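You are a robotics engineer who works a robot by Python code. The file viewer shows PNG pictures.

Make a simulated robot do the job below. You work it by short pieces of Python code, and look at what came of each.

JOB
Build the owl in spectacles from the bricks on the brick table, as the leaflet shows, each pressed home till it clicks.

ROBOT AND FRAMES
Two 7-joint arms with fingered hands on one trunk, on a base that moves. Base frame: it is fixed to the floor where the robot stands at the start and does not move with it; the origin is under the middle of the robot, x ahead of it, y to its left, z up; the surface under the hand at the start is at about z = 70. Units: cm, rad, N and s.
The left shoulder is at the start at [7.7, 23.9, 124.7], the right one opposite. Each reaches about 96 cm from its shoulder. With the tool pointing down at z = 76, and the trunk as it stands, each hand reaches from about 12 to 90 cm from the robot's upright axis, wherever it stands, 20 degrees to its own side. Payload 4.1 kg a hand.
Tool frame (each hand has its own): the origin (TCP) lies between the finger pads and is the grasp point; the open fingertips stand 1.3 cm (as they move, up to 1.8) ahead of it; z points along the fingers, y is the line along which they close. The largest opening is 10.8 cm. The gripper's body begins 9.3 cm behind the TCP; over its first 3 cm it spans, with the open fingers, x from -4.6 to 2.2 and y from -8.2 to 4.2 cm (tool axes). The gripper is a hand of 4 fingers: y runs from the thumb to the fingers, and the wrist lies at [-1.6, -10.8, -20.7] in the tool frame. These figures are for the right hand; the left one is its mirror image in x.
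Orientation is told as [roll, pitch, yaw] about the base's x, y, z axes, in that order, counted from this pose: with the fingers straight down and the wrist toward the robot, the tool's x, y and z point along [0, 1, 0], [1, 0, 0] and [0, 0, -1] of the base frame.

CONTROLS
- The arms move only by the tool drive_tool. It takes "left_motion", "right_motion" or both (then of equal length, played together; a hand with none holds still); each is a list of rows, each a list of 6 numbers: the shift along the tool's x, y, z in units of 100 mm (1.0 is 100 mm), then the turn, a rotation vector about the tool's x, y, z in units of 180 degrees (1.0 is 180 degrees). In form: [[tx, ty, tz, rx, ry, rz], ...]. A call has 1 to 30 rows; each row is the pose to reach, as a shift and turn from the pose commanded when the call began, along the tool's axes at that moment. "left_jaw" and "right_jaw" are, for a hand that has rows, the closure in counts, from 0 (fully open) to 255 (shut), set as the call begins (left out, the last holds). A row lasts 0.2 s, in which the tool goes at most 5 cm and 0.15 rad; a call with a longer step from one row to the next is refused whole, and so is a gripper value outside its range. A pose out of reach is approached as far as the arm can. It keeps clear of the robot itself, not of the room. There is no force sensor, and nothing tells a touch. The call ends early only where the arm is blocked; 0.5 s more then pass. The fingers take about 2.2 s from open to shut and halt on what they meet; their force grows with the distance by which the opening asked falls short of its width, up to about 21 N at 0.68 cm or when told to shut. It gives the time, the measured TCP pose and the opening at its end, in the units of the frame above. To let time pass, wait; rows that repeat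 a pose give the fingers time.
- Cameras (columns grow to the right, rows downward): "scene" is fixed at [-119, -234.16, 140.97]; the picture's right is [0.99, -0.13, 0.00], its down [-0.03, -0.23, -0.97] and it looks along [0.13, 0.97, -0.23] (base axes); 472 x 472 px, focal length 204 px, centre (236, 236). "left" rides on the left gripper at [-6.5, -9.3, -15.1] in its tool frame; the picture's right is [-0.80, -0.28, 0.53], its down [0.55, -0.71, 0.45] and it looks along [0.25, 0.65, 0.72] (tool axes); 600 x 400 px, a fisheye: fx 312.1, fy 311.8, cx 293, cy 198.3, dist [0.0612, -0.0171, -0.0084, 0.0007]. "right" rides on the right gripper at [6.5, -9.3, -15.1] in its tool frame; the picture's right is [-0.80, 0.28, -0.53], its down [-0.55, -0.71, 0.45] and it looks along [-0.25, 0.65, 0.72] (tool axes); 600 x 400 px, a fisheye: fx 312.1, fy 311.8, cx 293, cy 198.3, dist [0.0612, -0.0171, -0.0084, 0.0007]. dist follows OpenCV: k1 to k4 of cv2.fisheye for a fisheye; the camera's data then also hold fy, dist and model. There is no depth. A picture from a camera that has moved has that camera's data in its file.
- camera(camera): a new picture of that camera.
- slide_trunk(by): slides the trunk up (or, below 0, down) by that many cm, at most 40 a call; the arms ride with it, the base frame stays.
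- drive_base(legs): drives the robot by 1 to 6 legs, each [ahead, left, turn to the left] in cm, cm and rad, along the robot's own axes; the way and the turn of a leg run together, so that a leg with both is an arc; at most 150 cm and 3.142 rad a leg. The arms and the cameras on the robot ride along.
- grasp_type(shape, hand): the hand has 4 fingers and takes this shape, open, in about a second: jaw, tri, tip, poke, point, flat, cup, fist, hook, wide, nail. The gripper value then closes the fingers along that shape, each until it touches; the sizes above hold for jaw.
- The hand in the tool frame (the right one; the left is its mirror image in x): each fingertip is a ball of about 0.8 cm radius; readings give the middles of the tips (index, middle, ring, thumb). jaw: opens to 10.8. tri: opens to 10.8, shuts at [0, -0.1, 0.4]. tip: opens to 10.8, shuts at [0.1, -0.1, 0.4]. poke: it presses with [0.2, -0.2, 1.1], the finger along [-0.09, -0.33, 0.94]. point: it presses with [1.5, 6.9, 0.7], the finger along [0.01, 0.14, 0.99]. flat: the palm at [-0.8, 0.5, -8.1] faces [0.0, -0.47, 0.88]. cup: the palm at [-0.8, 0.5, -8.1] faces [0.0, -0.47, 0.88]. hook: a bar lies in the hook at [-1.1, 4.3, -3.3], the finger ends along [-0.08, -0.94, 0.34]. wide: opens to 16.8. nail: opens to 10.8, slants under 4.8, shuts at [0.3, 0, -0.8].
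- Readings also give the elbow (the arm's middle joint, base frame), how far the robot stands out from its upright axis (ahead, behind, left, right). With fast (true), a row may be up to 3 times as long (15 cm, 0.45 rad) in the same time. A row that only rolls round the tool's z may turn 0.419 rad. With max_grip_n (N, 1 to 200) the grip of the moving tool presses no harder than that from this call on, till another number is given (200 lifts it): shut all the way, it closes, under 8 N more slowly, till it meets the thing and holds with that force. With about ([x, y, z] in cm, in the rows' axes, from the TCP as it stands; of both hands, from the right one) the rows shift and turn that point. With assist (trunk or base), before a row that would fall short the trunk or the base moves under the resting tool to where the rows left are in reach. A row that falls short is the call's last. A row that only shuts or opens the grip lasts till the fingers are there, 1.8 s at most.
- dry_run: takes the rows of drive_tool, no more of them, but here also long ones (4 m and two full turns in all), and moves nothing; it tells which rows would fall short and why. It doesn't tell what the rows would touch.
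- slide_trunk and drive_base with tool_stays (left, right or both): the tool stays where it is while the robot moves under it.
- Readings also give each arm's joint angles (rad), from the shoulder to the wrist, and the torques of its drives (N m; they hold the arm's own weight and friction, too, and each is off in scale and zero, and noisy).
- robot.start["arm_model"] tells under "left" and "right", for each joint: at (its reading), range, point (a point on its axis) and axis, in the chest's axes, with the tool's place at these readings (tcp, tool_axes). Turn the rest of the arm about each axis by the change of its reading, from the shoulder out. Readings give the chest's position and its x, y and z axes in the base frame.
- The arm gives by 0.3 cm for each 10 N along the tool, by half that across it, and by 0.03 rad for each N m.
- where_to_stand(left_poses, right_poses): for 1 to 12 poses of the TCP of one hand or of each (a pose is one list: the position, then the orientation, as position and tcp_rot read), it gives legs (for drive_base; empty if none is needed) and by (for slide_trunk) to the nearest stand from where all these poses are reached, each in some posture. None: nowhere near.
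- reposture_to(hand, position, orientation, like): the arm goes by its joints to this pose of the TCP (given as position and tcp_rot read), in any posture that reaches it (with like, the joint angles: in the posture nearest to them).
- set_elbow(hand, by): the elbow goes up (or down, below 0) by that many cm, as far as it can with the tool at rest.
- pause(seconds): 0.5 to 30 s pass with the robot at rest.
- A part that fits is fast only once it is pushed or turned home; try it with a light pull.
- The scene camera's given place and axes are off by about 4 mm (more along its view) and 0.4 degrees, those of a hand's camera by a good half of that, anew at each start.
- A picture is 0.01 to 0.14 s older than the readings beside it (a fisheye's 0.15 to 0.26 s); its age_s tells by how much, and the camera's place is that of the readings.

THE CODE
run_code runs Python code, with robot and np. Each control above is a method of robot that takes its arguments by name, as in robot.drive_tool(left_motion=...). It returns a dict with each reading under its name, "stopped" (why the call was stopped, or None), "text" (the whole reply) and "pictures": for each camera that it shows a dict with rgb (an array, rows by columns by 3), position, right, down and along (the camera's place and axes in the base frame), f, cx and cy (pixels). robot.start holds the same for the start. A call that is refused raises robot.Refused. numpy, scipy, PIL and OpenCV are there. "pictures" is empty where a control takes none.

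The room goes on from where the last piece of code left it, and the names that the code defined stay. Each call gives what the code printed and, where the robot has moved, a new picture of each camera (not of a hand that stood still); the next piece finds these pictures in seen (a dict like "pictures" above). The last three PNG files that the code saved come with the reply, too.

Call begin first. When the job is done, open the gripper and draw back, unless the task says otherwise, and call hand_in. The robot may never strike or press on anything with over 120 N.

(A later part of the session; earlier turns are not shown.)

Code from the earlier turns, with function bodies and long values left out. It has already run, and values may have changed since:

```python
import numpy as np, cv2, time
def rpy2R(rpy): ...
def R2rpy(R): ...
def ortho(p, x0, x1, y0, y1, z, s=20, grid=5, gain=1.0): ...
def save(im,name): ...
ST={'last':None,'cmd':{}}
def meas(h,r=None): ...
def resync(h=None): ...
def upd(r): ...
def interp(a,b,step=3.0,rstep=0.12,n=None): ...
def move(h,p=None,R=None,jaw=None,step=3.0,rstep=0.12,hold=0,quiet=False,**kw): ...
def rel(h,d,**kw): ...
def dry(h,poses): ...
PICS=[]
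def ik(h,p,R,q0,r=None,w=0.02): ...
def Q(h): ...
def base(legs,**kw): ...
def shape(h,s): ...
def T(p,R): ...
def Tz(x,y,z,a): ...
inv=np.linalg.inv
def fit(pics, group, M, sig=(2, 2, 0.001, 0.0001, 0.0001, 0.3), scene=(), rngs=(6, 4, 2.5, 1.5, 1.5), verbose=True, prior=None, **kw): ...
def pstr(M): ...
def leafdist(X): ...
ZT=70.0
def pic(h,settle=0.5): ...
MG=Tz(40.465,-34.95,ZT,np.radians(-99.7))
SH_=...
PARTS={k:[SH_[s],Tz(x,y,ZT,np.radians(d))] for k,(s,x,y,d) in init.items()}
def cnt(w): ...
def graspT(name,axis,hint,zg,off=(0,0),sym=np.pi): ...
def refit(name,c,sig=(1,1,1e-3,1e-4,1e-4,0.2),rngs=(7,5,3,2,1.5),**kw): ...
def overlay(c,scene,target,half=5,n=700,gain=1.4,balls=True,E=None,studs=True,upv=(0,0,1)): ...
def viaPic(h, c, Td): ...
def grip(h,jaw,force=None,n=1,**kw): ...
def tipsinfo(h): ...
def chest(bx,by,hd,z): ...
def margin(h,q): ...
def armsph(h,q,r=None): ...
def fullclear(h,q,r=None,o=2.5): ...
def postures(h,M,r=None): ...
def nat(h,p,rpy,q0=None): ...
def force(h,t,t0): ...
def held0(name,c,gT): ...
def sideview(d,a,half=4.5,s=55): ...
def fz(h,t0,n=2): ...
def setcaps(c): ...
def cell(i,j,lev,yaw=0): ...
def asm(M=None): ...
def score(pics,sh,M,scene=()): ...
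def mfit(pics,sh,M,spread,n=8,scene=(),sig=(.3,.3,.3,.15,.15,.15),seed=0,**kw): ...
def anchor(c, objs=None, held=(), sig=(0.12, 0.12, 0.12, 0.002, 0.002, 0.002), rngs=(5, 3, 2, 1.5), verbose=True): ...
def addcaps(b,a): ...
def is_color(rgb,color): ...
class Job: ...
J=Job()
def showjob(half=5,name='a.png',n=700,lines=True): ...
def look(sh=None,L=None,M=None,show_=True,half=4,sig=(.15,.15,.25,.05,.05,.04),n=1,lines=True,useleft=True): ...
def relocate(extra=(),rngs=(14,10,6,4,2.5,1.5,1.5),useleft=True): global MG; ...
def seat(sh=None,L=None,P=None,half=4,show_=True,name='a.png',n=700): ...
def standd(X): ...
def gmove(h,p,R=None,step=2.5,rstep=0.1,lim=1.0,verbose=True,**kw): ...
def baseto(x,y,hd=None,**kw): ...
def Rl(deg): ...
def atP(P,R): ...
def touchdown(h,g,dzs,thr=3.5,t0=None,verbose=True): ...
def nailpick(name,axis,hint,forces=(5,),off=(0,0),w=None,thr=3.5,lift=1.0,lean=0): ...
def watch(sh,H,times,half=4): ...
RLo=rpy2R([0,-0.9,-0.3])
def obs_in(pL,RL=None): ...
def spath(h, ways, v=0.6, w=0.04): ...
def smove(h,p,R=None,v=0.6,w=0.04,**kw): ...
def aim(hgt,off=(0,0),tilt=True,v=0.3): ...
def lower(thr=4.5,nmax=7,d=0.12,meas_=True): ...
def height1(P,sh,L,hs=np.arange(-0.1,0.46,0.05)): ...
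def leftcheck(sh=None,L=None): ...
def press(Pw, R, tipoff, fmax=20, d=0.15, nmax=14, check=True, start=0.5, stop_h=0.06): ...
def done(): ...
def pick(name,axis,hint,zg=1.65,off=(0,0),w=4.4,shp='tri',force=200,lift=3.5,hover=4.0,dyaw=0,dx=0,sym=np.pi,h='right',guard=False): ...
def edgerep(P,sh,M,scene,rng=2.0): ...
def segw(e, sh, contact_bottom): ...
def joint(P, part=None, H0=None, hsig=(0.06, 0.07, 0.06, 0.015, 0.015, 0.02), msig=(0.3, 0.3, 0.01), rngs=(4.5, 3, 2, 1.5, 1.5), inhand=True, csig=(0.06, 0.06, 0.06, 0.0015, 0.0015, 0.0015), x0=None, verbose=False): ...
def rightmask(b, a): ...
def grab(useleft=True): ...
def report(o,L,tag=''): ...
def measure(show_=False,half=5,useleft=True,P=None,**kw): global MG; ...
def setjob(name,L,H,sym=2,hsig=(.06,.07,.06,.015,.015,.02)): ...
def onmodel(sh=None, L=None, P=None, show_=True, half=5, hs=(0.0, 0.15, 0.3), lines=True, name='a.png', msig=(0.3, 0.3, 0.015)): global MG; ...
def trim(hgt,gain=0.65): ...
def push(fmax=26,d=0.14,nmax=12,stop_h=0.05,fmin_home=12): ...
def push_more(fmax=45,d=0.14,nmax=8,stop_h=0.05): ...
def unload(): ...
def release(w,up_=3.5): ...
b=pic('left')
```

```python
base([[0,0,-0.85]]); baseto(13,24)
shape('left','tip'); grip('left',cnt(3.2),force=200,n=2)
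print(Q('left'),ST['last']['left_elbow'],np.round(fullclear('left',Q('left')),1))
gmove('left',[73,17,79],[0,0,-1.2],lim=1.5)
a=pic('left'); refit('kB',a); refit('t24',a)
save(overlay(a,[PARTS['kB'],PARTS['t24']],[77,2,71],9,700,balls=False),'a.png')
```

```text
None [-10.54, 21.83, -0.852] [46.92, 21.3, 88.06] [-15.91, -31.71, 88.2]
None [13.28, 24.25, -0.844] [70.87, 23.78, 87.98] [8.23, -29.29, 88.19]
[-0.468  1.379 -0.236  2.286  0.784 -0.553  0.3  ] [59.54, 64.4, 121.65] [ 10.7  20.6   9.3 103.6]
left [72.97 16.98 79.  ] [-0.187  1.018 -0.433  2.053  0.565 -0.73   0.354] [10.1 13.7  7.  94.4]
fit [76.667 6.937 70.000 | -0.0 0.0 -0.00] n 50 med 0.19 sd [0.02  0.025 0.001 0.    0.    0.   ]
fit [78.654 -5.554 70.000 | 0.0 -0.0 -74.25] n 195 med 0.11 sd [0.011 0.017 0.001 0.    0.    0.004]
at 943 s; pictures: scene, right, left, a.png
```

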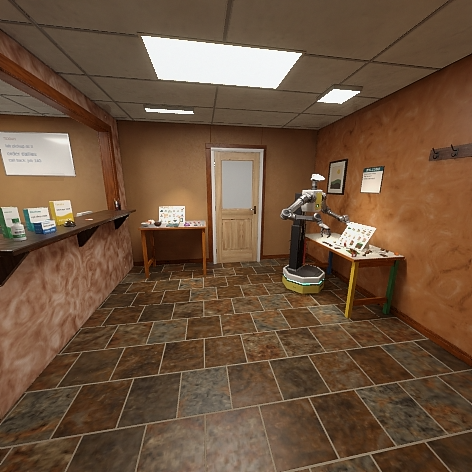

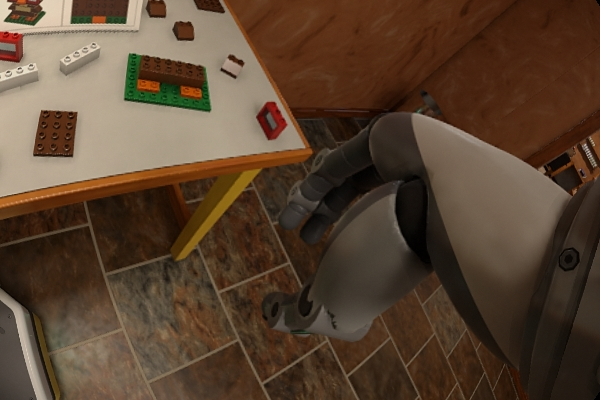

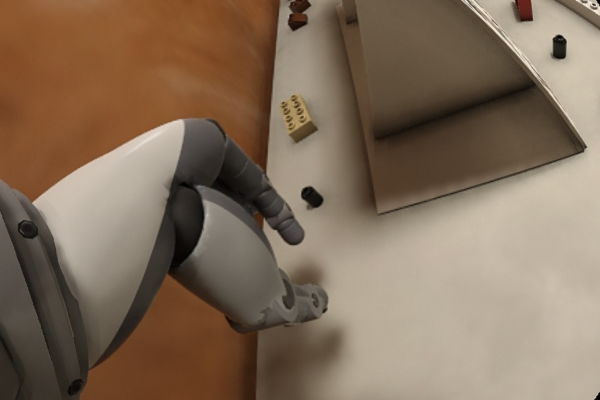

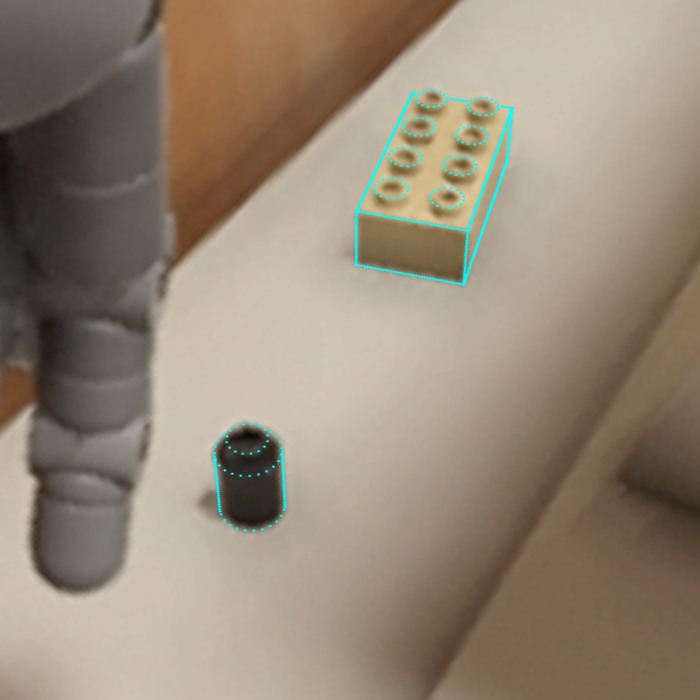

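```python
M=PARTS['kB'][1]; PARTS['kB'][1]=Tz(M[0,3],M[1,3],ZT,-1.2)
H=pick('kB','x',-1.2,zg=1.55,w=3.0,shp='tip',force=8,lift=2,hover=3.5,h='left',guard=True,dx=0.05)
d=pic('left'); save(overlay(d,[(SH_['blk'],d['T']@H)],d['T'][:3,3],4,500),'a.png')
if ST['last']['left_width']>0.6:
    gmove('left',[72,18,73.8],lim=1.5); smove('left',[58,22,74],[0,0,-1.0],v=1.2); print(Q('left'))
    print(dry('left',[([43,15,74],[0,0,-0.9]),([43,15,71.5],[0,0,-0.9])]))
tipsinfo('left')
```

```text
left [76.85  7.1  74.86] [ 0.099  0.843 -0.564  1.773  0.581 -0.764  0.297] [ 4.2  8.1  3.4 90.5]
fit [76.707 7.101 70.000 | -0.0 -0.0 -68.75] n 50 med 0.18 sd [0.016 0.014 0.001 0.    0.    0.   ]
left [76.48  6.96 71.7 ] [ 0.099  0.794 -0.585  1.688  0.56  -0.703  0.267] [ 4.5  6.7  3.7 87.4]
grasp err [-0.07 -0.01  0.01]
w 0.95 [[-0.08, 1.29, 0.37], [0.87, -0.31, -6.4], [2.67, -0.54, -7.08], [0.0, -1.3, 0.29]]
left [71.96 17.96 73.71] [-0.209  0.939 -0.478  1.944  0.501 -0.641  0.312] [11.9 12.9  8.1 89.4]
[-0.559  0.634 -0.414  2.183  0.021 -0.798  0.476]
every row is in reach
left fingertips at the last pose, as now bent (base frame): [[43.7, 13.9, 71.1], [43.5, 15.8, 77.8], [44.8, 17.1, 78.6], [42.2, 16.0, 71.2]]
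w 0.95 [[-0.08, 1.29, 0.37], [0.87, -0.31, -6.4], [2.67, -0.54, -7.08], [0.0, -1.3, 0.29]]
at 965 s; pictures: scene, left, a.png
```

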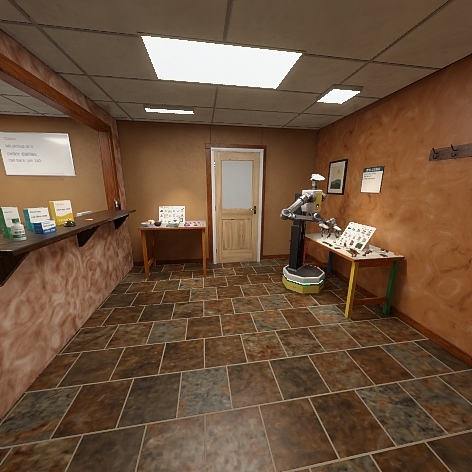

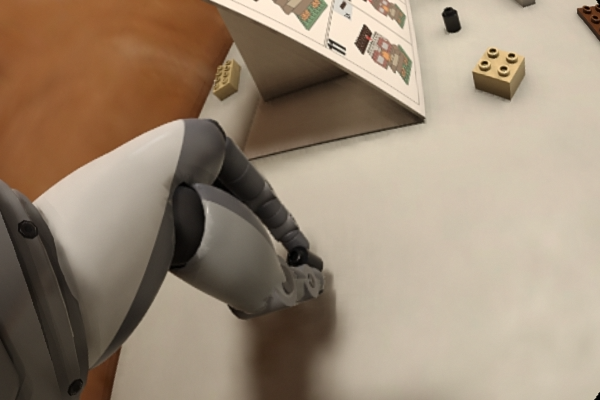

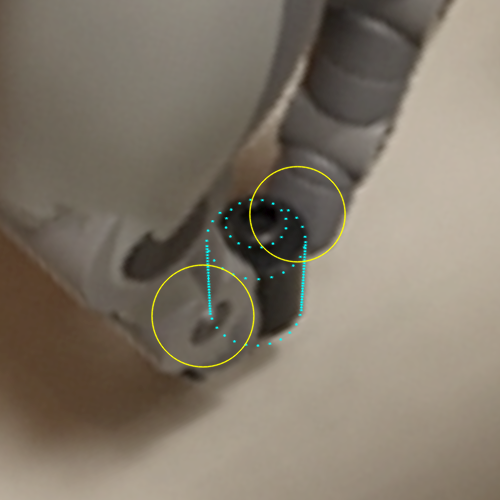

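```python
import inspect
names=[n for n,v in list(globals().items()) if inspect.isfunction(v) and not n.startswith('_')]
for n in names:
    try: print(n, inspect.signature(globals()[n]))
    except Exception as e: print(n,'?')
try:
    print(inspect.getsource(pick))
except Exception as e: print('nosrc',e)
for n,(s,P) in PARTS.items(): print(n,pstr(P))
print(pstr(MG))
print(SH_.keys())
for h in ['left','right']: print(h,pstr(ST['cmd'][h]))
```

```text
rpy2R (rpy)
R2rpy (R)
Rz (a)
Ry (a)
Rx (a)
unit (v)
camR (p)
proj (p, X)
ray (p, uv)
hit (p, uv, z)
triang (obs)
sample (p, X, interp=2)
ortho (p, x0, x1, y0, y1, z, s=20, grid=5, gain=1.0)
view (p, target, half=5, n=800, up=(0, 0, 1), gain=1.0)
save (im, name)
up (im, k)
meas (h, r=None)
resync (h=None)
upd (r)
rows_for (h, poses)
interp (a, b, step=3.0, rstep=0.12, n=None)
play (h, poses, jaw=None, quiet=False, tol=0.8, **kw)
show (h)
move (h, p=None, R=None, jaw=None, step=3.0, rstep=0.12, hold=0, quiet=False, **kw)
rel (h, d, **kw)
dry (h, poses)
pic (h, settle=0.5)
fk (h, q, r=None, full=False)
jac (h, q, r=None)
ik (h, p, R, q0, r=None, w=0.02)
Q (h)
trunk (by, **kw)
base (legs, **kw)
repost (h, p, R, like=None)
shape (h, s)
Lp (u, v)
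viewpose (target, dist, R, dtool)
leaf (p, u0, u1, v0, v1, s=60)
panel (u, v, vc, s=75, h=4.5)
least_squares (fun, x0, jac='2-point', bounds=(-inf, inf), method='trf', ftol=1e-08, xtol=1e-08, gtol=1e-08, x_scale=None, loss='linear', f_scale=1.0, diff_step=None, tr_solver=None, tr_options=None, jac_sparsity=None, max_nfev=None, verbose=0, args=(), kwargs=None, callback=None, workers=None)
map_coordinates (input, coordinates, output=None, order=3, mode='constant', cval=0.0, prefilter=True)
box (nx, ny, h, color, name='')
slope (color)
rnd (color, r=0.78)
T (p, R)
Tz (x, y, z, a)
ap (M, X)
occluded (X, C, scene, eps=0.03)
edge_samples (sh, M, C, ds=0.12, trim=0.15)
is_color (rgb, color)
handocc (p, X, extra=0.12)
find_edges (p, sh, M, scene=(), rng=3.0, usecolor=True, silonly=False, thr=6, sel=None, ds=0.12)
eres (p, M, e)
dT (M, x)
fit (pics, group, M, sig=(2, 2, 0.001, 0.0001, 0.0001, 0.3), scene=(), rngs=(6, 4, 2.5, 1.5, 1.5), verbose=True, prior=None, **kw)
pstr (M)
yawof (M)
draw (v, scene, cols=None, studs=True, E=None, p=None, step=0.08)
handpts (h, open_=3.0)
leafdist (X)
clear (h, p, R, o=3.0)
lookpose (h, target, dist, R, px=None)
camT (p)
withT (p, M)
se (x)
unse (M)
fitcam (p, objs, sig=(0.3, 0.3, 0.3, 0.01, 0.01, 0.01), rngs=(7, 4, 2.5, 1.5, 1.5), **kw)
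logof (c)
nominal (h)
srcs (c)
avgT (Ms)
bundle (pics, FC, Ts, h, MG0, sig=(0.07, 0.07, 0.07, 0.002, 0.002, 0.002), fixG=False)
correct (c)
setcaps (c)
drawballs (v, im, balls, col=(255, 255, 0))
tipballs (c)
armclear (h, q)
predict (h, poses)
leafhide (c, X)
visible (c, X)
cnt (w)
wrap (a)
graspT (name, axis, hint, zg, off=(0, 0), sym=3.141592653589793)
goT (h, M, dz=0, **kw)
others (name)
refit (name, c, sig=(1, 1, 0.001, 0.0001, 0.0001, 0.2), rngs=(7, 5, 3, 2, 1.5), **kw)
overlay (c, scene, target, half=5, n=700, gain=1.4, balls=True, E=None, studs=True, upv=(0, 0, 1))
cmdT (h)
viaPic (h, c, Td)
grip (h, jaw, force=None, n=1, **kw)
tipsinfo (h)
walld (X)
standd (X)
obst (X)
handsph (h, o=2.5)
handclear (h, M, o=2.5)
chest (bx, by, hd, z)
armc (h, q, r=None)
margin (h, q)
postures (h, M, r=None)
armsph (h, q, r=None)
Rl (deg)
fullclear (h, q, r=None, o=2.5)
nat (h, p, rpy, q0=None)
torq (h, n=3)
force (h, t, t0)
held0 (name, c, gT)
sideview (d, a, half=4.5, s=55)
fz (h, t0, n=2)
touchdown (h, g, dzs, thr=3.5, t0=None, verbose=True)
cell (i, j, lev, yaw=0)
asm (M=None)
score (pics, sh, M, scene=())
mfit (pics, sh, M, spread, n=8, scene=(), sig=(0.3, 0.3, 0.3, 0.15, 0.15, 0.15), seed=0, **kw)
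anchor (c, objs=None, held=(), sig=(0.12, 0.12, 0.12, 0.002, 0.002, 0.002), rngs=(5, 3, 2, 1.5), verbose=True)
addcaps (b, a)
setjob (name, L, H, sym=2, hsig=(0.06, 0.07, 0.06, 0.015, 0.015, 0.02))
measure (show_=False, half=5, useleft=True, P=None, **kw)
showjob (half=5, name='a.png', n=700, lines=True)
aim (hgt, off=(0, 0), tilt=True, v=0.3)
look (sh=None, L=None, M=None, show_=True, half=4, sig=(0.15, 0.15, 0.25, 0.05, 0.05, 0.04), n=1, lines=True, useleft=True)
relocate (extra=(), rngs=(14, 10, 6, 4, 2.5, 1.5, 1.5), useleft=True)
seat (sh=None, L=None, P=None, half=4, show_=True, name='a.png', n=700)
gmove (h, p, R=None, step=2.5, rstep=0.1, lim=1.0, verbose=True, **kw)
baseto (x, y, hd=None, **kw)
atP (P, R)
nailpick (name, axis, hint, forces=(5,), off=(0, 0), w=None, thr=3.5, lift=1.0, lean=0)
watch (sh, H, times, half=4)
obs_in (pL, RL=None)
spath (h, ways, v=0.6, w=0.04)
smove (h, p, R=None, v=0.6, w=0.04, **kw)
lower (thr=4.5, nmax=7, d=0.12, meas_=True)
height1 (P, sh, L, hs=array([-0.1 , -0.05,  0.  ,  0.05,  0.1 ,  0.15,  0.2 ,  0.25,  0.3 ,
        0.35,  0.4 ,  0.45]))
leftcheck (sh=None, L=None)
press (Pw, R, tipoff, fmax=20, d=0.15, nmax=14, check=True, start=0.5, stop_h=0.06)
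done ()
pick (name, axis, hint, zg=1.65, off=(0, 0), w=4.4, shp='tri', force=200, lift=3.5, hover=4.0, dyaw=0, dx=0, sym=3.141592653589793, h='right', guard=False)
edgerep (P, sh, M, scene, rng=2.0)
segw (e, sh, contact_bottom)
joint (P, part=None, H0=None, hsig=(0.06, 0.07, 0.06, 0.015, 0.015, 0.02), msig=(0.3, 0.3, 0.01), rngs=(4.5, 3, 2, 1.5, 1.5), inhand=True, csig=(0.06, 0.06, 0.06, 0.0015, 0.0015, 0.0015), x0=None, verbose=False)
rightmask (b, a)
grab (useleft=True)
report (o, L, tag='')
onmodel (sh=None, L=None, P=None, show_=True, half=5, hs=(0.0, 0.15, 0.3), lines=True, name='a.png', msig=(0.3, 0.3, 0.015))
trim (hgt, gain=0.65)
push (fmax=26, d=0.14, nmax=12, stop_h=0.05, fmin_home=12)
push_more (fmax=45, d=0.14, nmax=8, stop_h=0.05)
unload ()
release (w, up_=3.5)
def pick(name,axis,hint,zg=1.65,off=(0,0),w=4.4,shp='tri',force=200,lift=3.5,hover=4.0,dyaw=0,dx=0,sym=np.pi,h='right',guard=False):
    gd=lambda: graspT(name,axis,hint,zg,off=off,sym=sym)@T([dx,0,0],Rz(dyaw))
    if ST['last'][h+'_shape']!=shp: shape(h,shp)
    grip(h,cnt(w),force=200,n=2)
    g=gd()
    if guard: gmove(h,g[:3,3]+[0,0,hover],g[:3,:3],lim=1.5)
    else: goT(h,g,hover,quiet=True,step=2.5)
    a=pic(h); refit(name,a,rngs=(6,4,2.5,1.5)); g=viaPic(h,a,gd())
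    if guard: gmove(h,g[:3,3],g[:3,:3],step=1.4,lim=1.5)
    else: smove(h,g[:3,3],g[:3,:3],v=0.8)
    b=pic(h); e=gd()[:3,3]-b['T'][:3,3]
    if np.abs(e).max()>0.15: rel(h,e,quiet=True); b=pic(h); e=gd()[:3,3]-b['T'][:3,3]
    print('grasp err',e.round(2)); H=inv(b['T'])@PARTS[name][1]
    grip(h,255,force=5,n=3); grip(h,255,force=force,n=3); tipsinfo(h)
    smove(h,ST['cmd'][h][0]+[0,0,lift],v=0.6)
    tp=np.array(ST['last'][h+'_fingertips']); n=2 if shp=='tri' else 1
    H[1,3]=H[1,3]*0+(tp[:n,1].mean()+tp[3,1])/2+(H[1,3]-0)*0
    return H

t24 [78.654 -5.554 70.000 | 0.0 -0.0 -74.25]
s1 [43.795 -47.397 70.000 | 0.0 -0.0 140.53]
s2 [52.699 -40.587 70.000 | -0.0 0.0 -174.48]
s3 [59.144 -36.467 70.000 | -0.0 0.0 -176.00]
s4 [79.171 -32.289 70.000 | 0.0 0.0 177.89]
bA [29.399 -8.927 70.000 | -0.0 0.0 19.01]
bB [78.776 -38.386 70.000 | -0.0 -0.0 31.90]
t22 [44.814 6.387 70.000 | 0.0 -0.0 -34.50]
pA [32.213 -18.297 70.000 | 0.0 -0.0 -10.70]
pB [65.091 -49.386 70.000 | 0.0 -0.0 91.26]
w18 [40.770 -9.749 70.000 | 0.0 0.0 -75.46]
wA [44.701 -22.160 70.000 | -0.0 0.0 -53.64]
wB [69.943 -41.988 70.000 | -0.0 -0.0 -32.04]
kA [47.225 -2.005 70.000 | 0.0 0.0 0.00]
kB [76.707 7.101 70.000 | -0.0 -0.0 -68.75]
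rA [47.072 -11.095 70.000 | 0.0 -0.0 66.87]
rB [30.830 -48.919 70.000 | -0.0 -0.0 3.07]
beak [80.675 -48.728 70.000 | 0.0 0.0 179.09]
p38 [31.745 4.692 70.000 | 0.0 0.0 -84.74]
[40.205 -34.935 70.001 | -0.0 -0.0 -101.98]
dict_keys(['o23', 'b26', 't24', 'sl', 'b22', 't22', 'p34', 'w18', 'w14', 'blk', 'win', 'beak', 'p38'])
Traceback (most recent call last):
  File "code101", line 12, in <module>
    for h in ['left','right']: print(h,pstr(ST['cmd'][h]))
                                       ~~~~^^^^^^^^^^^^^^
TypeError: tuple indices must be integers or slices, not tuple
at 965 s; pictures: none, as the robot has not moved
```

```python
print(ST['cmd']['left'][0], R2rpy(ST['cmd']['left'][1]))
smove('left',[43,15,74],rpy2R([0,0,-0.9]),v=1.0)
tipsinfo('left')
smove('left',[43,15,72.2],v=0.5)
a=pic('left'); tipsinfo('left'); print(pstr(a['T']))
save(np.hstack([overlay(a,[],a['T'][:3,3]+[0,0,-0.5],5,700)]),'a.png')
```

```text
[58. 22. 74.] [ 0.  0. -1.]
w 0.95 [[-0.08, 1.29, 0.37], [0.87, -0.31, -6.4], [2.67, -0.54, -7.08], [0.0, -1.3, 0.29]]
w 0.95 [[-0.08, 1.29, 0.37], [0.87, -0.31, -6.4], [2.67, -0.54, -7.08], [0.0, -1.3, 0.29]]
[43.017 15.029 72.180 | -179.9 -0.2 38.41]
at 971 s; pictures: scene, left, a.png
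```

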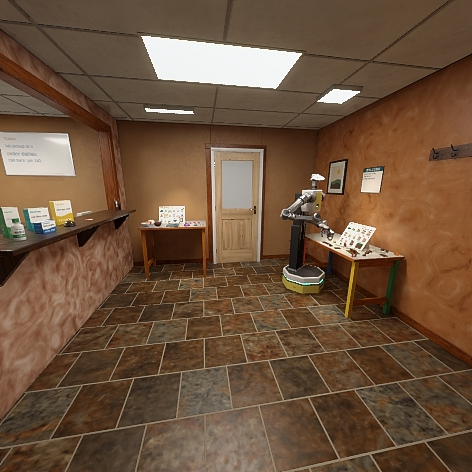

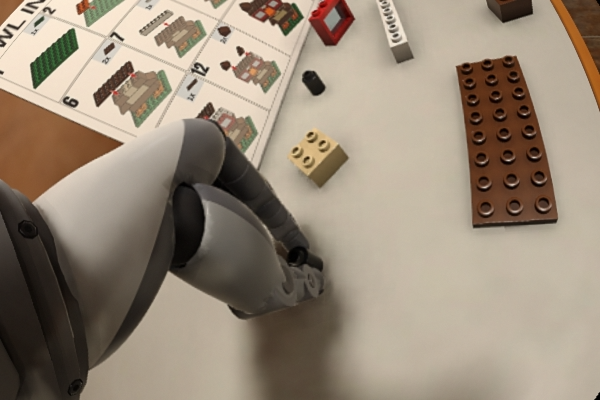

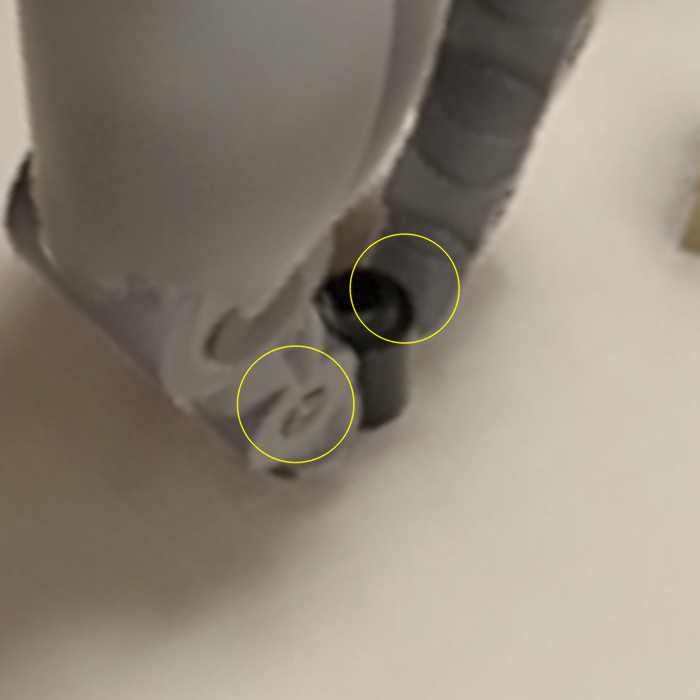

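```python
smove('left',[43,15,71.52],v=0.2)
print(meas('left')[0])
grip('left',cnt(3.0),n=3); tipsinfo('left')
smove('left',[43,15,76],v=0.6)
a=pic('left')
PARTS['kB'][1]=Tz(43,15,70,0)
refit('kB',a,rngs=(7,5,3,2,1.5))
save(overlay(a,[tuple(PARTS['kB']),tuple(PARTS['t22'])],[43,13,71],7,700),'a.png')
```

```text
[42.96 14.89 71.55]
w 2.93 [[0.08, 2.32, 0.4], [0.97, -0.34, -5.1], [2.69, -0.84, -6.11], [0.13, -2.38, 0.4]]
fit [43.035 14.790 70.000 | -0.0 -0.0 0.00] n 46 med 0.25 sd [0.018 0.012 0.001 0.    0.    0.   ]
at 977 s; pictures: scene, left, a.png
```

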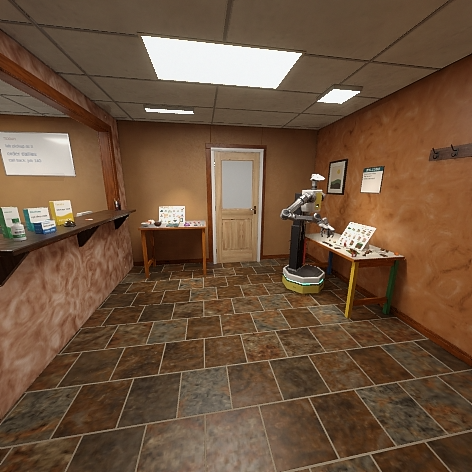

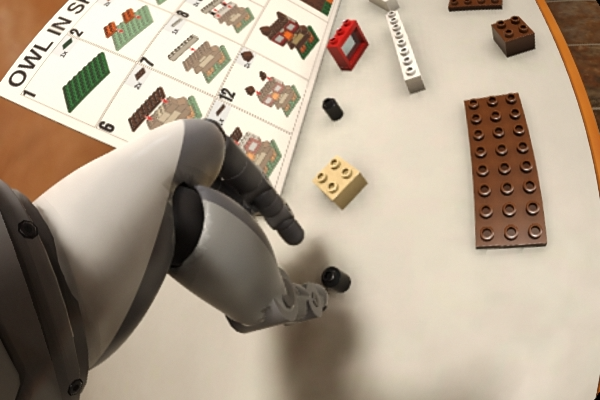

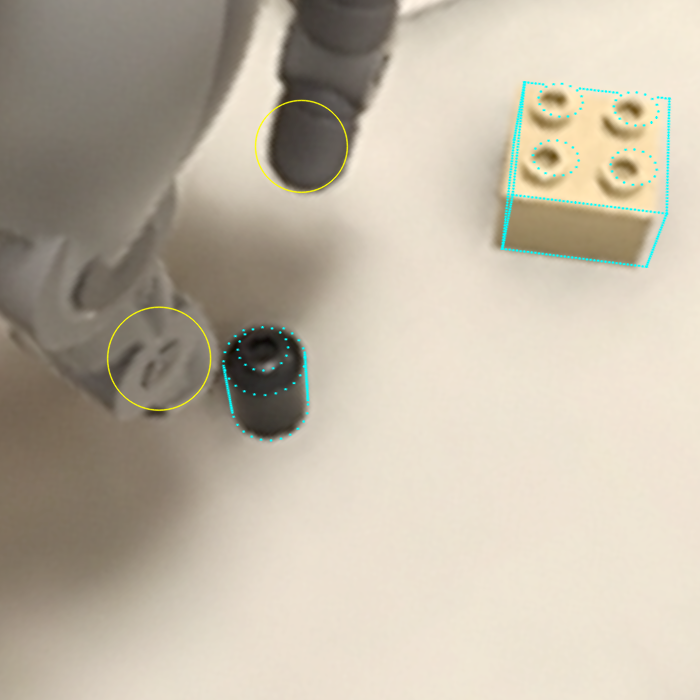

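```python
g=graspT('t24','x',-1.3,1.65); print(pstr(g), R2rpy(g[:3,:3]))
q=Q('left'); print(q)
cur=ST['cmd']['left']
for p,y in [([48,20,82],-0.9),([66,22,80],-1.2),([76,16,78],-1.3),([78.3,4,76.5],-1.3),([78.65,-5.55,75.65],-1.297),([78.65,-5.55,71.65],-1.297)]:
    nxt=(np.array(p,float),rpy2R([0,0,y]))
    for pp,RR in interp(cur,nxt,3,0.12):
        q,e=ik('left',pp,RR,q)
    cur=nxt
    print(p,q.round(2),round(e,2),np.round(fullclear('left',q,o=4),1))
```

```text
[78.654 -5.554 71.650 | 180.0 0.0 15.75] [ 0.          0.         -1.29589199]
[-0.672  0.227 -0.674  2.241 -0.489 -0.988  0.517]
[48, 20, 82] [-0.63  0.55 -0.65  2.46 -0.35 -1.11  0.68] 0.0 [ 7.2 16.2 31.7 93.2]
[66, 22, 80] [-0.4   1.08 -0.44  2.22  0.35 -0.67  0.52] 0.0 [ 8.5 14.7 13.9 94.7]
[76, 16, 78] [-0.02  1.15 -0.63  1.93  0.71 -0.56  0.3 ] 0.0 [12.  12.9  4.2 93.6]
[78.3, 4, 76.5] [ 0.27  0.93 -0.74  1.71  0.73 -0.69  0.27] 0.0 [ 2.7  9.5  2.2 92.2]
[78.65, -5.55, 75.65] [ 0.46  0.75 -0.79  1.5   0.71 -0.73  0.26] 0.0 [ 0.6  7.   2.1 91.4]
[78.65, -5.55, 71.65] [ 0.45  0.69 -0.82  1.38  0.71 -0.65  0.21] 0.0 [ 1.5  5.4  2.1 87.6]
at 977 s; pictures: none, as the robot has not moved
```

```python
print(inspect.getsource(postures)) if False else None
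best=[]
for q3 in [-0.8,-0.5,-0.2,0.0]:
  for q2 in [0.8,1.1,1.4]:
    q0=np.array([0.3,q2,q3,1.5,0.5,-0.7,0.7])
    q,e=ik('left',np.array([78.65,-5.55,75.65]),rpy2R([0,0,-1.297]),q0)
    print(q.round(2),round(e,2),np.round(fullclear('left',q,o=4),1),round(margin('left',q),2))
print(ST['last']['left_elbow'])
```

```text
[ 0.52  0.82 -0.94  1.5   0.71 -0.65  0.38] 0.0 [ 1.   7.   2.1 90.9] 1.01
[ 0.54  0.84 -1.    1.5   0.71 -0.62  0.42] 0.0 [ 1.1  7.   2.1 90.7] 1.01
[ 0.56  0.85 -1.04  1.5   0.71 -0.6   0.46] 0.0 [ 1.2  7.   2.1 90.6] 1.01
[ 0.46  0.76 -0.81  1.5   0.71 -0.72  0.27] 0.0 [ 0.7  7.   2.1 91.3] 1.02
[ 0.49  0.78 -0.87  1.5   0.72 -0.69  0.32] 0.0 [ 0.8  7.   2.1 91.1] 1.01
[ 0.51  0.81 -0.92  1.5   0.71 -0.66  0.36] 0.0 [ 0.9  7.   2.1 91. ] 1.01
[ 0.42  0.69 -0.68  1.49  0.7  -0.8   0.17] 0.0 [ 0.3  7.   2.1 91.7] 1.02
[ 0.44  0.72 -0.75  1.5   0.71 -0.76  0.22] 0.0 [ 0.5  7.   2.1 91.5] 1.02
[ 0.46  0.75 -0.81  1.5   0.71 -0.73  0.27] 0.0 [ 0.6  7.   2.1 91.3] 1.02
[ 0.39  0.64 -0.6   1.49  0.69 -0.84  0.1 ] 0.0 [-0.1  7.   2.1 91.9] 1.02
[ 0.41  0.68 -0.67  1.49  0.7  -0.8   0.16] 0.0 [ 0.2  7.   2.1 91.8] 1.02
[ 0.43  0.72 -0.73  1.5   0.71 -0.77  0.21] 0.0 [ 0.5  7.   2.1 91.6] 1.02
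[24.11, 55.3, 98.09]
at 977 s; pictures: none, as the robot has not moved
```

```python
for z in [75.65,71.65]:
  print(z)
  for q0 in [[0.6,1.0,-1.3,1.5,0.7,-0.5,0.7],[0.7,1.2,-1.6,1.5,0.7,-0.3,0.9],[0.7,1.4,-1.9,1.5,0.5,-0.2,1.1],[0.7,1.6,-2.2,1.5,0.5,-0.0,1.2]]:
    q,e=ik('left',np.array([78.65,-5.55,z]),rpy2R([0,0,-1.297]),np.array(q0))
    C2,r2=armsph('left',q); d=leafdist(C2)-r2; k=d.argmin()
    print(q.round(2),round(e,2),np.round(fullclear('left',q,o=4),1),round(margin('left',q),2),C2[k].round(1),r2[k])
for j in robot.start['arm_model']['left']['joints'] if 'joints' in robot.start['arm_model']['left'] else []: print(j)
print(ST['last']['chest_position'] if 'chest_position' in ST['last'] else list(ST['last'].keys()))
```

```text
75.65
[ 0.68  0.92 -1.27  1.5   0.65 -0.48  0.67] 0.0 [ 2.1  7.   2.1 89.8] 1.02 [71.3 10.5 95.6] 3.8
[ 0.8   0.95 -1.49  1.48  0.54 -0.37  0.91] 0.0 [ 3.2  7.   2.1 89.1] 1.04 [72.3 11.4 95.4] 3.8
[ 0.89  0.96 -1.66  1.45  0.4  -0.29  1.15] 0.0 [ 4.   7.   2.1 88.6] 0.91 [73.4 12.2 95.2] 3.8
[ 0.93  0.96 -1.74  1.43  0.3  -0.25  1.29] 0.0 [ 4.   7.   2.1 88.4] 0.83 [74.2 12.5 95.1] 3.8
71.65
[ 0.65  0.84 -1.28  1.37  0.63 -0.41  0.65] 0.0 [ 3.4  5.4  2.1 85.9] 1.14 [71.1 10.3 91.9] 3.8
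[ 0.75  0.87 -1.48  1.35  0.52 -0.32  0.89] 0.0 [ 4.5  5.4  2.1 85.2] 1.09 [72.  11.2 91.6] 3.8
[ 0.82  0.88 -1.62  1.32  0.37 -0.24  1.13] 0.0 [ 5.8  5.4  2.1 84.6] 0.94 [73.2 14.8 94. ] 3.8
[ 0.85  0.88 -1.69  1.3   0.28 -0.21  1.26] 0.0 [ 5.9  5.4  2.1 84.4] 0.88 [73.8 15.1 94. ] 3.8
['stopped', 'text', 'clock', 'left_position', 'left_tcp_rot', 'left_width', 'left_shape', 'left_fingertips', 'left_joint angles', 'left_joint torques', 'left_elbow', 'right_position', 'right_tcp_rot', 'right_width', 'right_shape', 'right_fingertips', 'right_joint angles', 'right_joint torques', 'right_elbow', 'trunk travel left (down, up)', 'robot x, y, heading', 'stands out', 'chest position', 'chest axes', 'pictures']
at 977 s; pictures: none, as the robot has not moved
```

```python
gmove('left',[48,20,83],[0,0,-0.9],lim=2)
gmove('left',[66,24,81],[0,0,-1.25],lim=2)
gmove('left',[76,19,78],[0,0,-1.3],lim=2)
print(ST['last']['left_elbow'])
for q0 in [[0.3,1.4,-1.3,1.9,0.5,-0.2,1.0],[0.2,1.3,-1.0,1.9,0.6,-0.3,0.8]]:
    q,e=ik('left',ST['cmd']['left'][0],ST['cmd']['left'][1],np.array(q0)); print(q.round(2),e)
    cur=ST['cmd']['left']
    for p,y in [([78.3,4,76.5],-1.3),([78.65,-5.55,75.65],-1.297),([78.65,-5.55,71.65],-1.297)]:
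        nxt=(np.array(p,float),rpy2R([0,0,y]))
        for pp,RR in interp(cur,nxt,3,0.12):
            q,e=ik('left',pp,RR,q)
        cur=nxt
        print(p,q.round(2),round(e,2),np.round(fullclear('left',q,o=4),1))
```

```text
Traceback (most recent call last):
  File "code109", line 1, in <module>
    gmove('left',[48,20,83],[0,0,-0.9],lim=2)
    ~~~~~^^^^^^^^^^^^^^^^^^^^^^^^^^^^^^^^^^^^
  File "code57", line 6, in gmove
    if min(c[:3])<lim or e>0.5: raise Short('predicted clearance %s at %s q %s'%(np.round(c,1),pp.round(1),q.round(2)))
                                ^^^^^^^^^^^^^^^^^^^^^^^^^^^^^^^^^^^^^^^^^^^^^^^^^^^^^^^^^^^^^^^^^^^^^^^^^^^^^^^^^^^^^^^
Short: predicted clearance [ 8.8 17.6 18.4 94.9] at [48. 20. 83.] q [-0.15  1.07 -1.27  2.46 -0.53 -1.27  1.47]
at 979 s; pictures: scene, left
```

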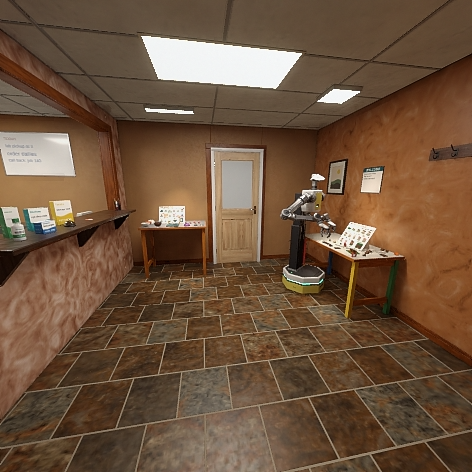

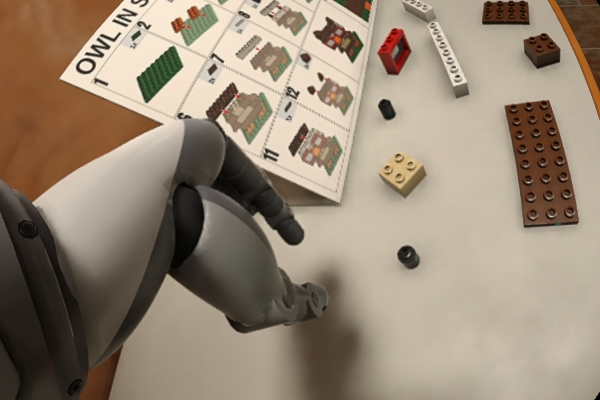

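```python
print(meas('left')[0],Q('left'))
gmove('left',[56,22,81],[0,0,-1.0],lim=2)
gmove('left',[66,24,80],[0,0,-1.25],lim=2)
gmove('left',[76,19,78],[0,0,-1.3],lim=2)
print(ST['last']['left_elbow'])
def predpath(h,q,ways,o=4):
    cur=ST['cmd'][h]
    for p,y in ways:
        nxt=(np.array(p,float),rpy2R([0,0,y]) if np.ndim(y)==0 else (rpy2R(y) if np.ndim(y)==1 else y))
        for pp,RR in interp(cur,nxt,3,0.12):
            q,e=ik(h,pp,RR,q)
        cur=nxt
        print(np.round(p,1),q.round(2),round(e,2),np.round(fullclear(h,q,o=o),1))
predpath('left',Q('left'),[([78.3,4,76.5],-1.3),([78.65,-5.55,75.65],-1.297),([78.65,-5.55,71.65],-1.297)])
```

```text
[46.78 18.94 81.35] [-0.684  0.368 -0.602  2.449 -0.347 -1.1    0.489]
left [56.19 21.96 80.88] [-0.604  0.642 -0.38   2.417  0.037 -0.99   0.459] [ 7.5 16.9 23.5 94.1]
left [65.88 24.03 80.09] [-0.496  1.019 -0.304  2.238  0.499 -0.682  0.279] [10.9 18.2 14.  95.7]
left [75.87 19.13 78.11] [-0.162  1.105 -0.445  1.967  0.791 -0.614  0.14 ] [13.7 16.3  4.2 94.3]
[59.75, 58.64, 110.58]
[78.3  4.  76.5] [ 0.21  0.85 -0.59  1.72  0.73 -0.78  0.15] 0.0 [ 2.2  9.5  2.2 92.6]
[78.6 -5.6 75.6] [ 0.4   0.68 -0.66  1.5   0.69 -0.82  0.16] 0.0 [ 0.3  7.   2.1 91.8]
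[78.6 -5.6 71.6] [ 0.4   0.63 -0.68  1.39  0.69 -0.73  0.11] 0.0 [ 1.   5.4  2.1 87.9]
at 989 s; pictures: scene, left
```

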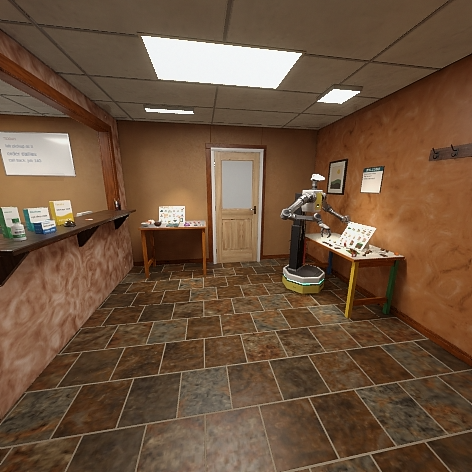

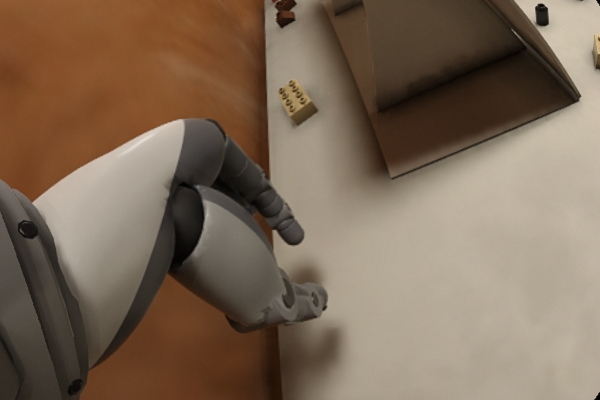

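```python
shape('left','tri')
r=robot.set_elbow(hand='left',by=8); upd(r); resync('left')
print(r['stopped'],Q('left'),ST['last']['left_elbow'],meas('left')[0],np.round(fullclear('left',Q('left'),o=4),1))
predpath('left',Q('left'),[([78.3,4,76.5],-1.3),([78.65,-5.55,75.65],-1.297),([78.65,-5.55,71.65],-1.297)])
```

```text
None [ 0.075  1.346 -0.939  1.911  0.398 -0.309  0.735] [65.99, 56.36, 118.28] [75.98 19.07 78.04] [13.6 15.2  4.1 92.1]
[78.3  4.  76.5] [ 0.46  1.09 -1.12  1.71  0.59 -0.48  0.63] 0.0 [ 3.8  9.5  2.2 90.8]
[78.6 -5.6 75.6] [ 0.62  0.89 -1.17  1.51  0.66 -0.53  0.59] 0.0 [ 1.7  7.   2.1 90.1]
[78.6 -5.6 71.6] [ 0.6   0.82 -1.18  1.39  0.65 -0.46  0.56] 0.0 [ 3.1  5.4  2.1 86.2]
at 991 s; pictures: scene, left
```

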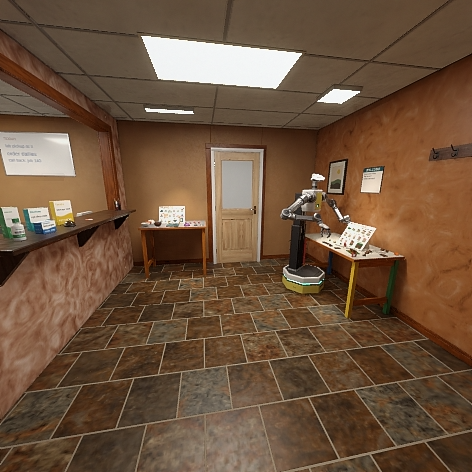

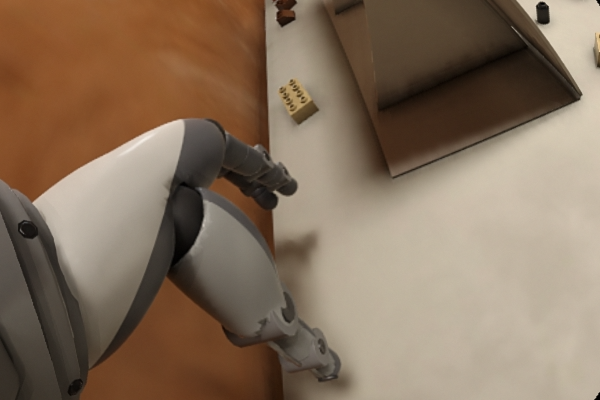

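```python
grip('left',cnt(7.6),force=200,n=2)
gmove('left',[78.0,5,76],[0,0,-1.3],lim=1.8)
r=robot.set_elbow(hand='left',by=4); upd(r); resync('left')
print(r['stopped'],Q('left'),ST['last']['left_elbow'],meas('left')[0],np.round(fullclear('left',Q('left'),o=4),1))
a=pic('left'); refit('t24',a)
predpath('left',Q('left'),[([78.65,-5.55,75.0],-1.297),([78.65,-5.55,71.65],-1.297)])
save(overlay(a,[tuple(PARTS['t24'])],PARTS['t24'][1][:3,3],7,700),'a.png')
```

```text
left [77.71  4.83 75.93] [ 0.424  1.096 -1.1    1.721  0.569 -0.469  0.632] [ 4.2  8.5  2.7 90.4]
None [ 0.592  1.162 -1.384  1.695  0.356 -0.34   0.977] [71.27, 43.64, 115.88] [77.75  4.81 75.91] [ 4.2  8.7  2.7 89.3]
fit [78.907 -5.333 70.000 | 0.0 -0.0 -73.80] n 155 med 0.16 sd [0.01  0.011 0.001 0.    0.    0.005]
[78.6 -5.6 75. ] [ 0.79  0.94 -1.48  1.48  0.53 -0.37  0.92] 0.0 [ 3.5  6.7  2.1 88.4]
[78.6 -5.6 71.6] [ 0.75  0.88 -1.48  1.37  0.5  -0.33  0.9 ] 0.0 [ 4.7  5.4  2.1 85.1]
at 999 s; pictures: scene, left, a.png
```

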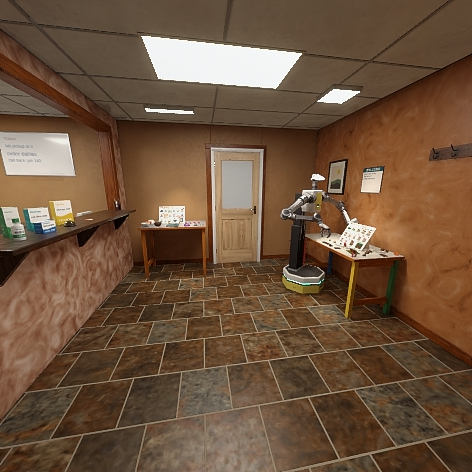

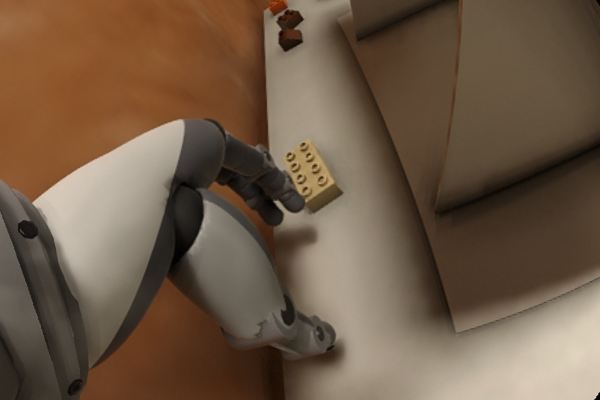

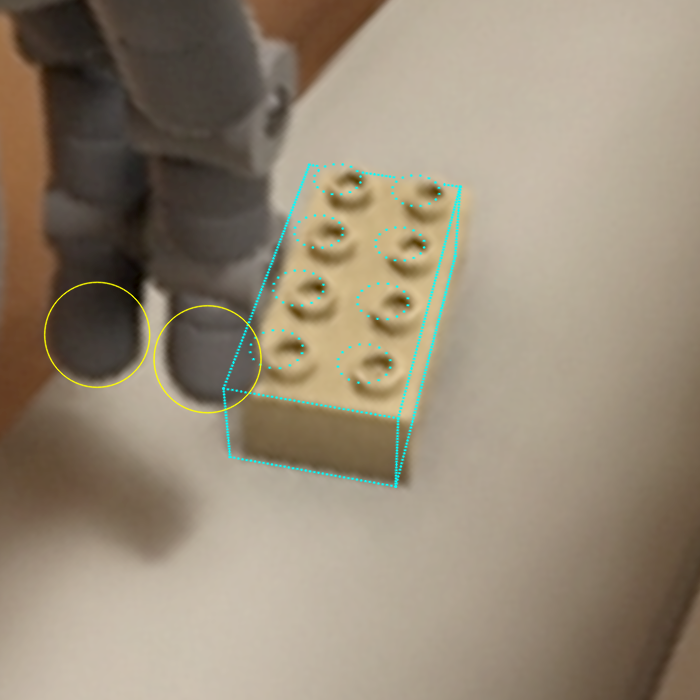

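```python
ims=[]
for x0 in [78.65,78.5]:
    M=fit(a,SH_['t24'],Tz(x0,-5.5,70,np.radians(-74)),sig=(1,1,1e-3,1e-4,1e-4,0.2),rngs=(2.5,2,1.5,1.5))
    ims.append(overlay(a,[(SH_['t24'],M)],M[:3,3],5,600))
save(np.hstack(ims),'a.png')
```

```text
fit [78.663 -5.406 70.000 | 0.0 -0.0 -74.06] n 122 med 0.13 sd [0.012 0.011 0.001 0.    0.    0.005]
fit [78.663 -5.407 70.000 | 0.0 -0.0 -74.05] n 121 med 0.14 sd [0.012 0.011 0.001 0.    0.    0.005]
at 999 s; pictures: a.png
```

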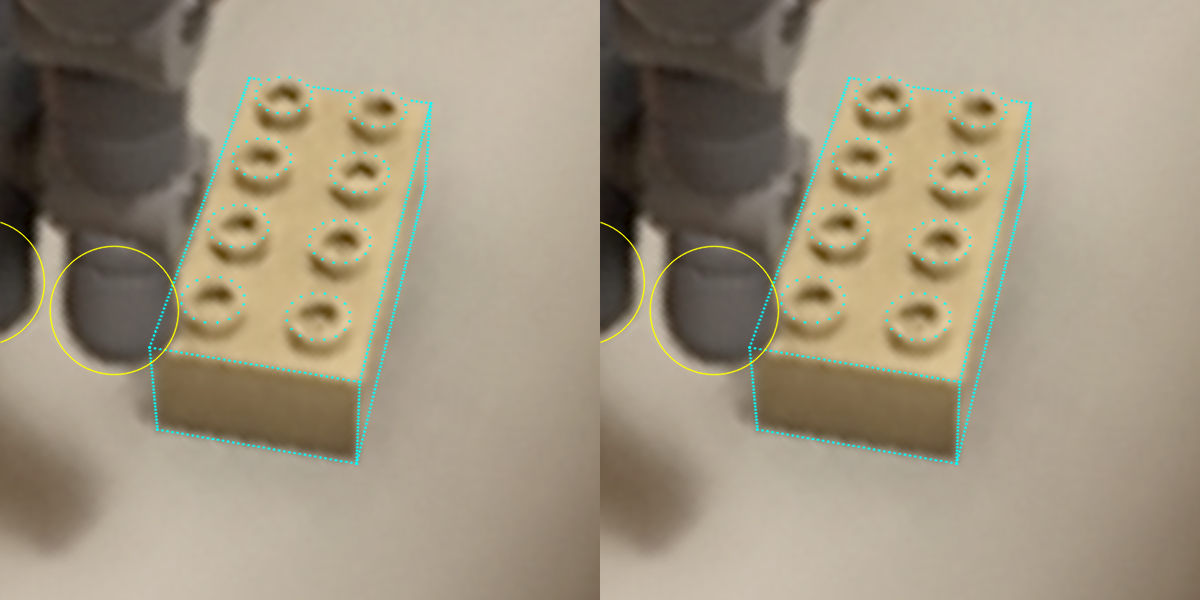

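```python
PARTS['t24'][1]=M
gd=lambda: graspT('t24','x',-1.3,1.65)
g=gd(); gmove('left',g[:3,3]+[0,0,3.2],g[:3,:3],lim=1.5)
a=pic('left'); refit('t24',a,rngs=(3,2,1.5,1.5)); g=viaPic('left',a,gd())
im1=overlay(a,[tuple(PARTS['t24'])],PARTS['t24'][1][:3,3],6,600)
gmove('left',g[:3,3],g[:3,:3],step=1.2,lim=1.5)
b=pic('left'); print('err',(gd()[:3,3]-b['T'][:3,3]).round(2))
save(np.hstack([im1,overlay(b,[tuple(PARTS['t24'])],PARTS['t24'][1][:3,3],6,600)]),'a.png')
```

```text
left [78.86 -5.44 75.  ] [ 0.778  0.955 -1.477  1.484  0.52  -0.368  0.916] [ 3.7  7.2  1.9 88.4]
fit [78.712 -5.455 70.000 | 0.0 -0.0 -74.02] n 232 med 0.09 sd [0.004 0.006 0.001 0.    0.    0.002]
left [78.62 -5.28 71.69] [ 0.737  0.892 -1.471  1.386  0.468 -0.326  0.937] [ 4.8  5.8  2.1 85.3]
err [ 0.1  -0.11 -0.04]
at 1007 s; pictures: scene, left, a.png
```

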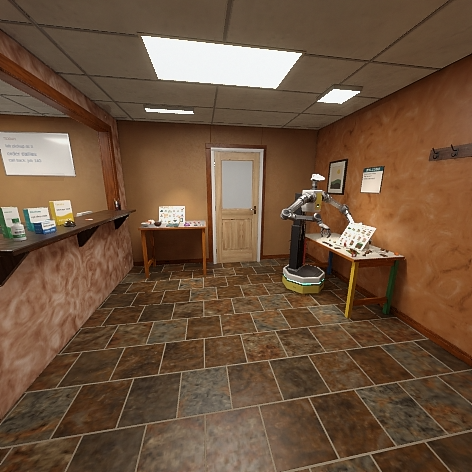

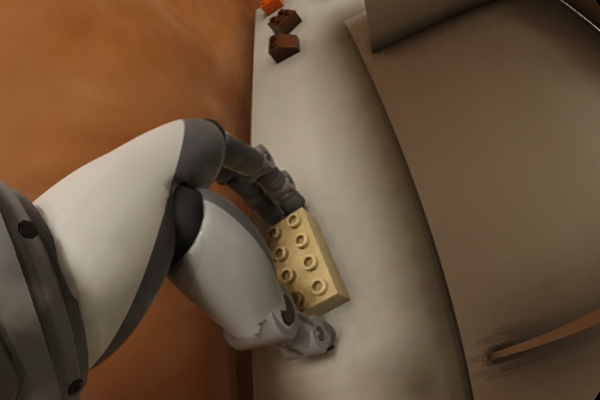

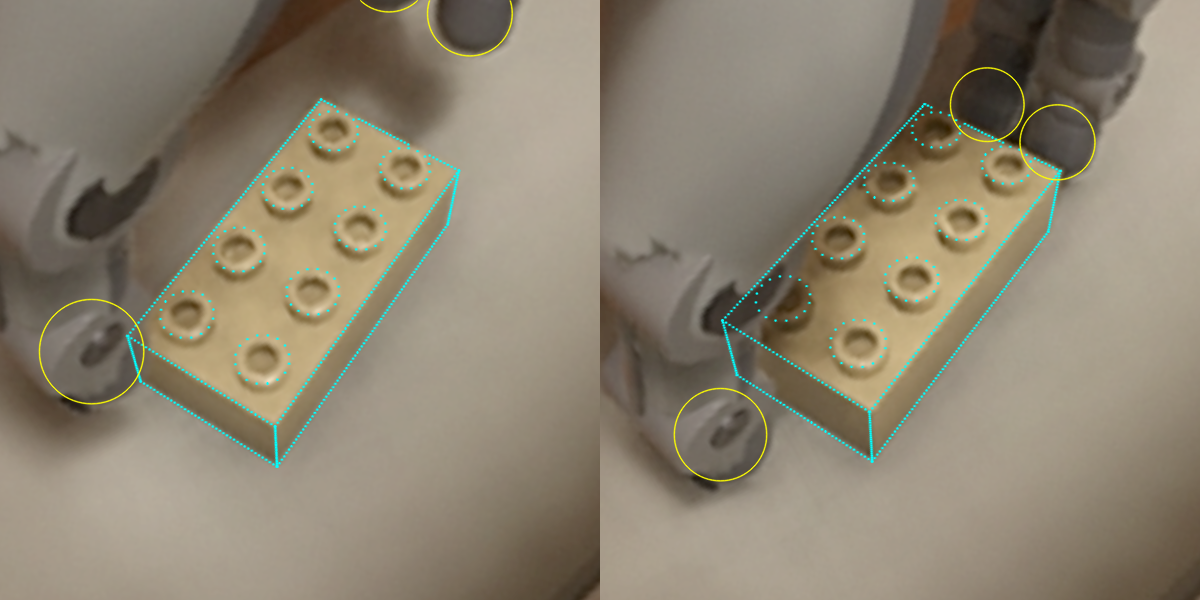

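```python
HL=inv(b['T'])@PARTS['t24'][1]
grip('left',255,force=5,n=3); grip('left',255,force=15,n=3); tipsinfo('left')
gmove('left',ST['cmd']['left'][0]+[0,0,2.5],step=0.9,lim=1.5); tipsinfo('left')
gmove('left',[77.5,6,75],[0,0,-1.3],lim=1.5)
gmove('left',[75,19,78],[0,0,-1.3],lim=1.5); tipsinfo('left')
a=pic('left'); save(overlay(a,[(SH_['t24'],a['T']@HL)],a['T'][:3,3],6,600),'a.png')
```

```text
w 5.71 [[-0.83, 3.5, 0.5], [1.03, 3.49, 0.36], [2.63, -0.48, -7.17], [0.44, -3.97, 0.31]]
left [78.57 -5.29 74.16] [ 0.764  0.941 -1.473  1.468  0.489 -0.365  0.942] [ 3.8  6.7  2.1 87.8]
w 5.68 [[-0.93, 3.64, 0.39], [1.0, 3.63, 0.42], [2.63, -0.48, -7.17], [0.44, -3.97, 0.31]]
left [77.68  6.22 75.2 ] [ 0.541  1.164 -1.347  1.684  0.326 -0.323  0.974] [ 5.2  8.5  2.7 88.7]
left [75.32 19.17 78.18] [ 0.169  1.4   -1.107  1.883  0.133 -0.222  1.037] [13.4 16.   4.9 91.2]
w 5.69 [[-0.95, 3.51, 0.44], [0.89, 3.44, 0.32], [2.63, -0.48, -7.17], [0.44, -3.97, 0.31]]
at 1022 s; pictures: scene, left, a.png
```

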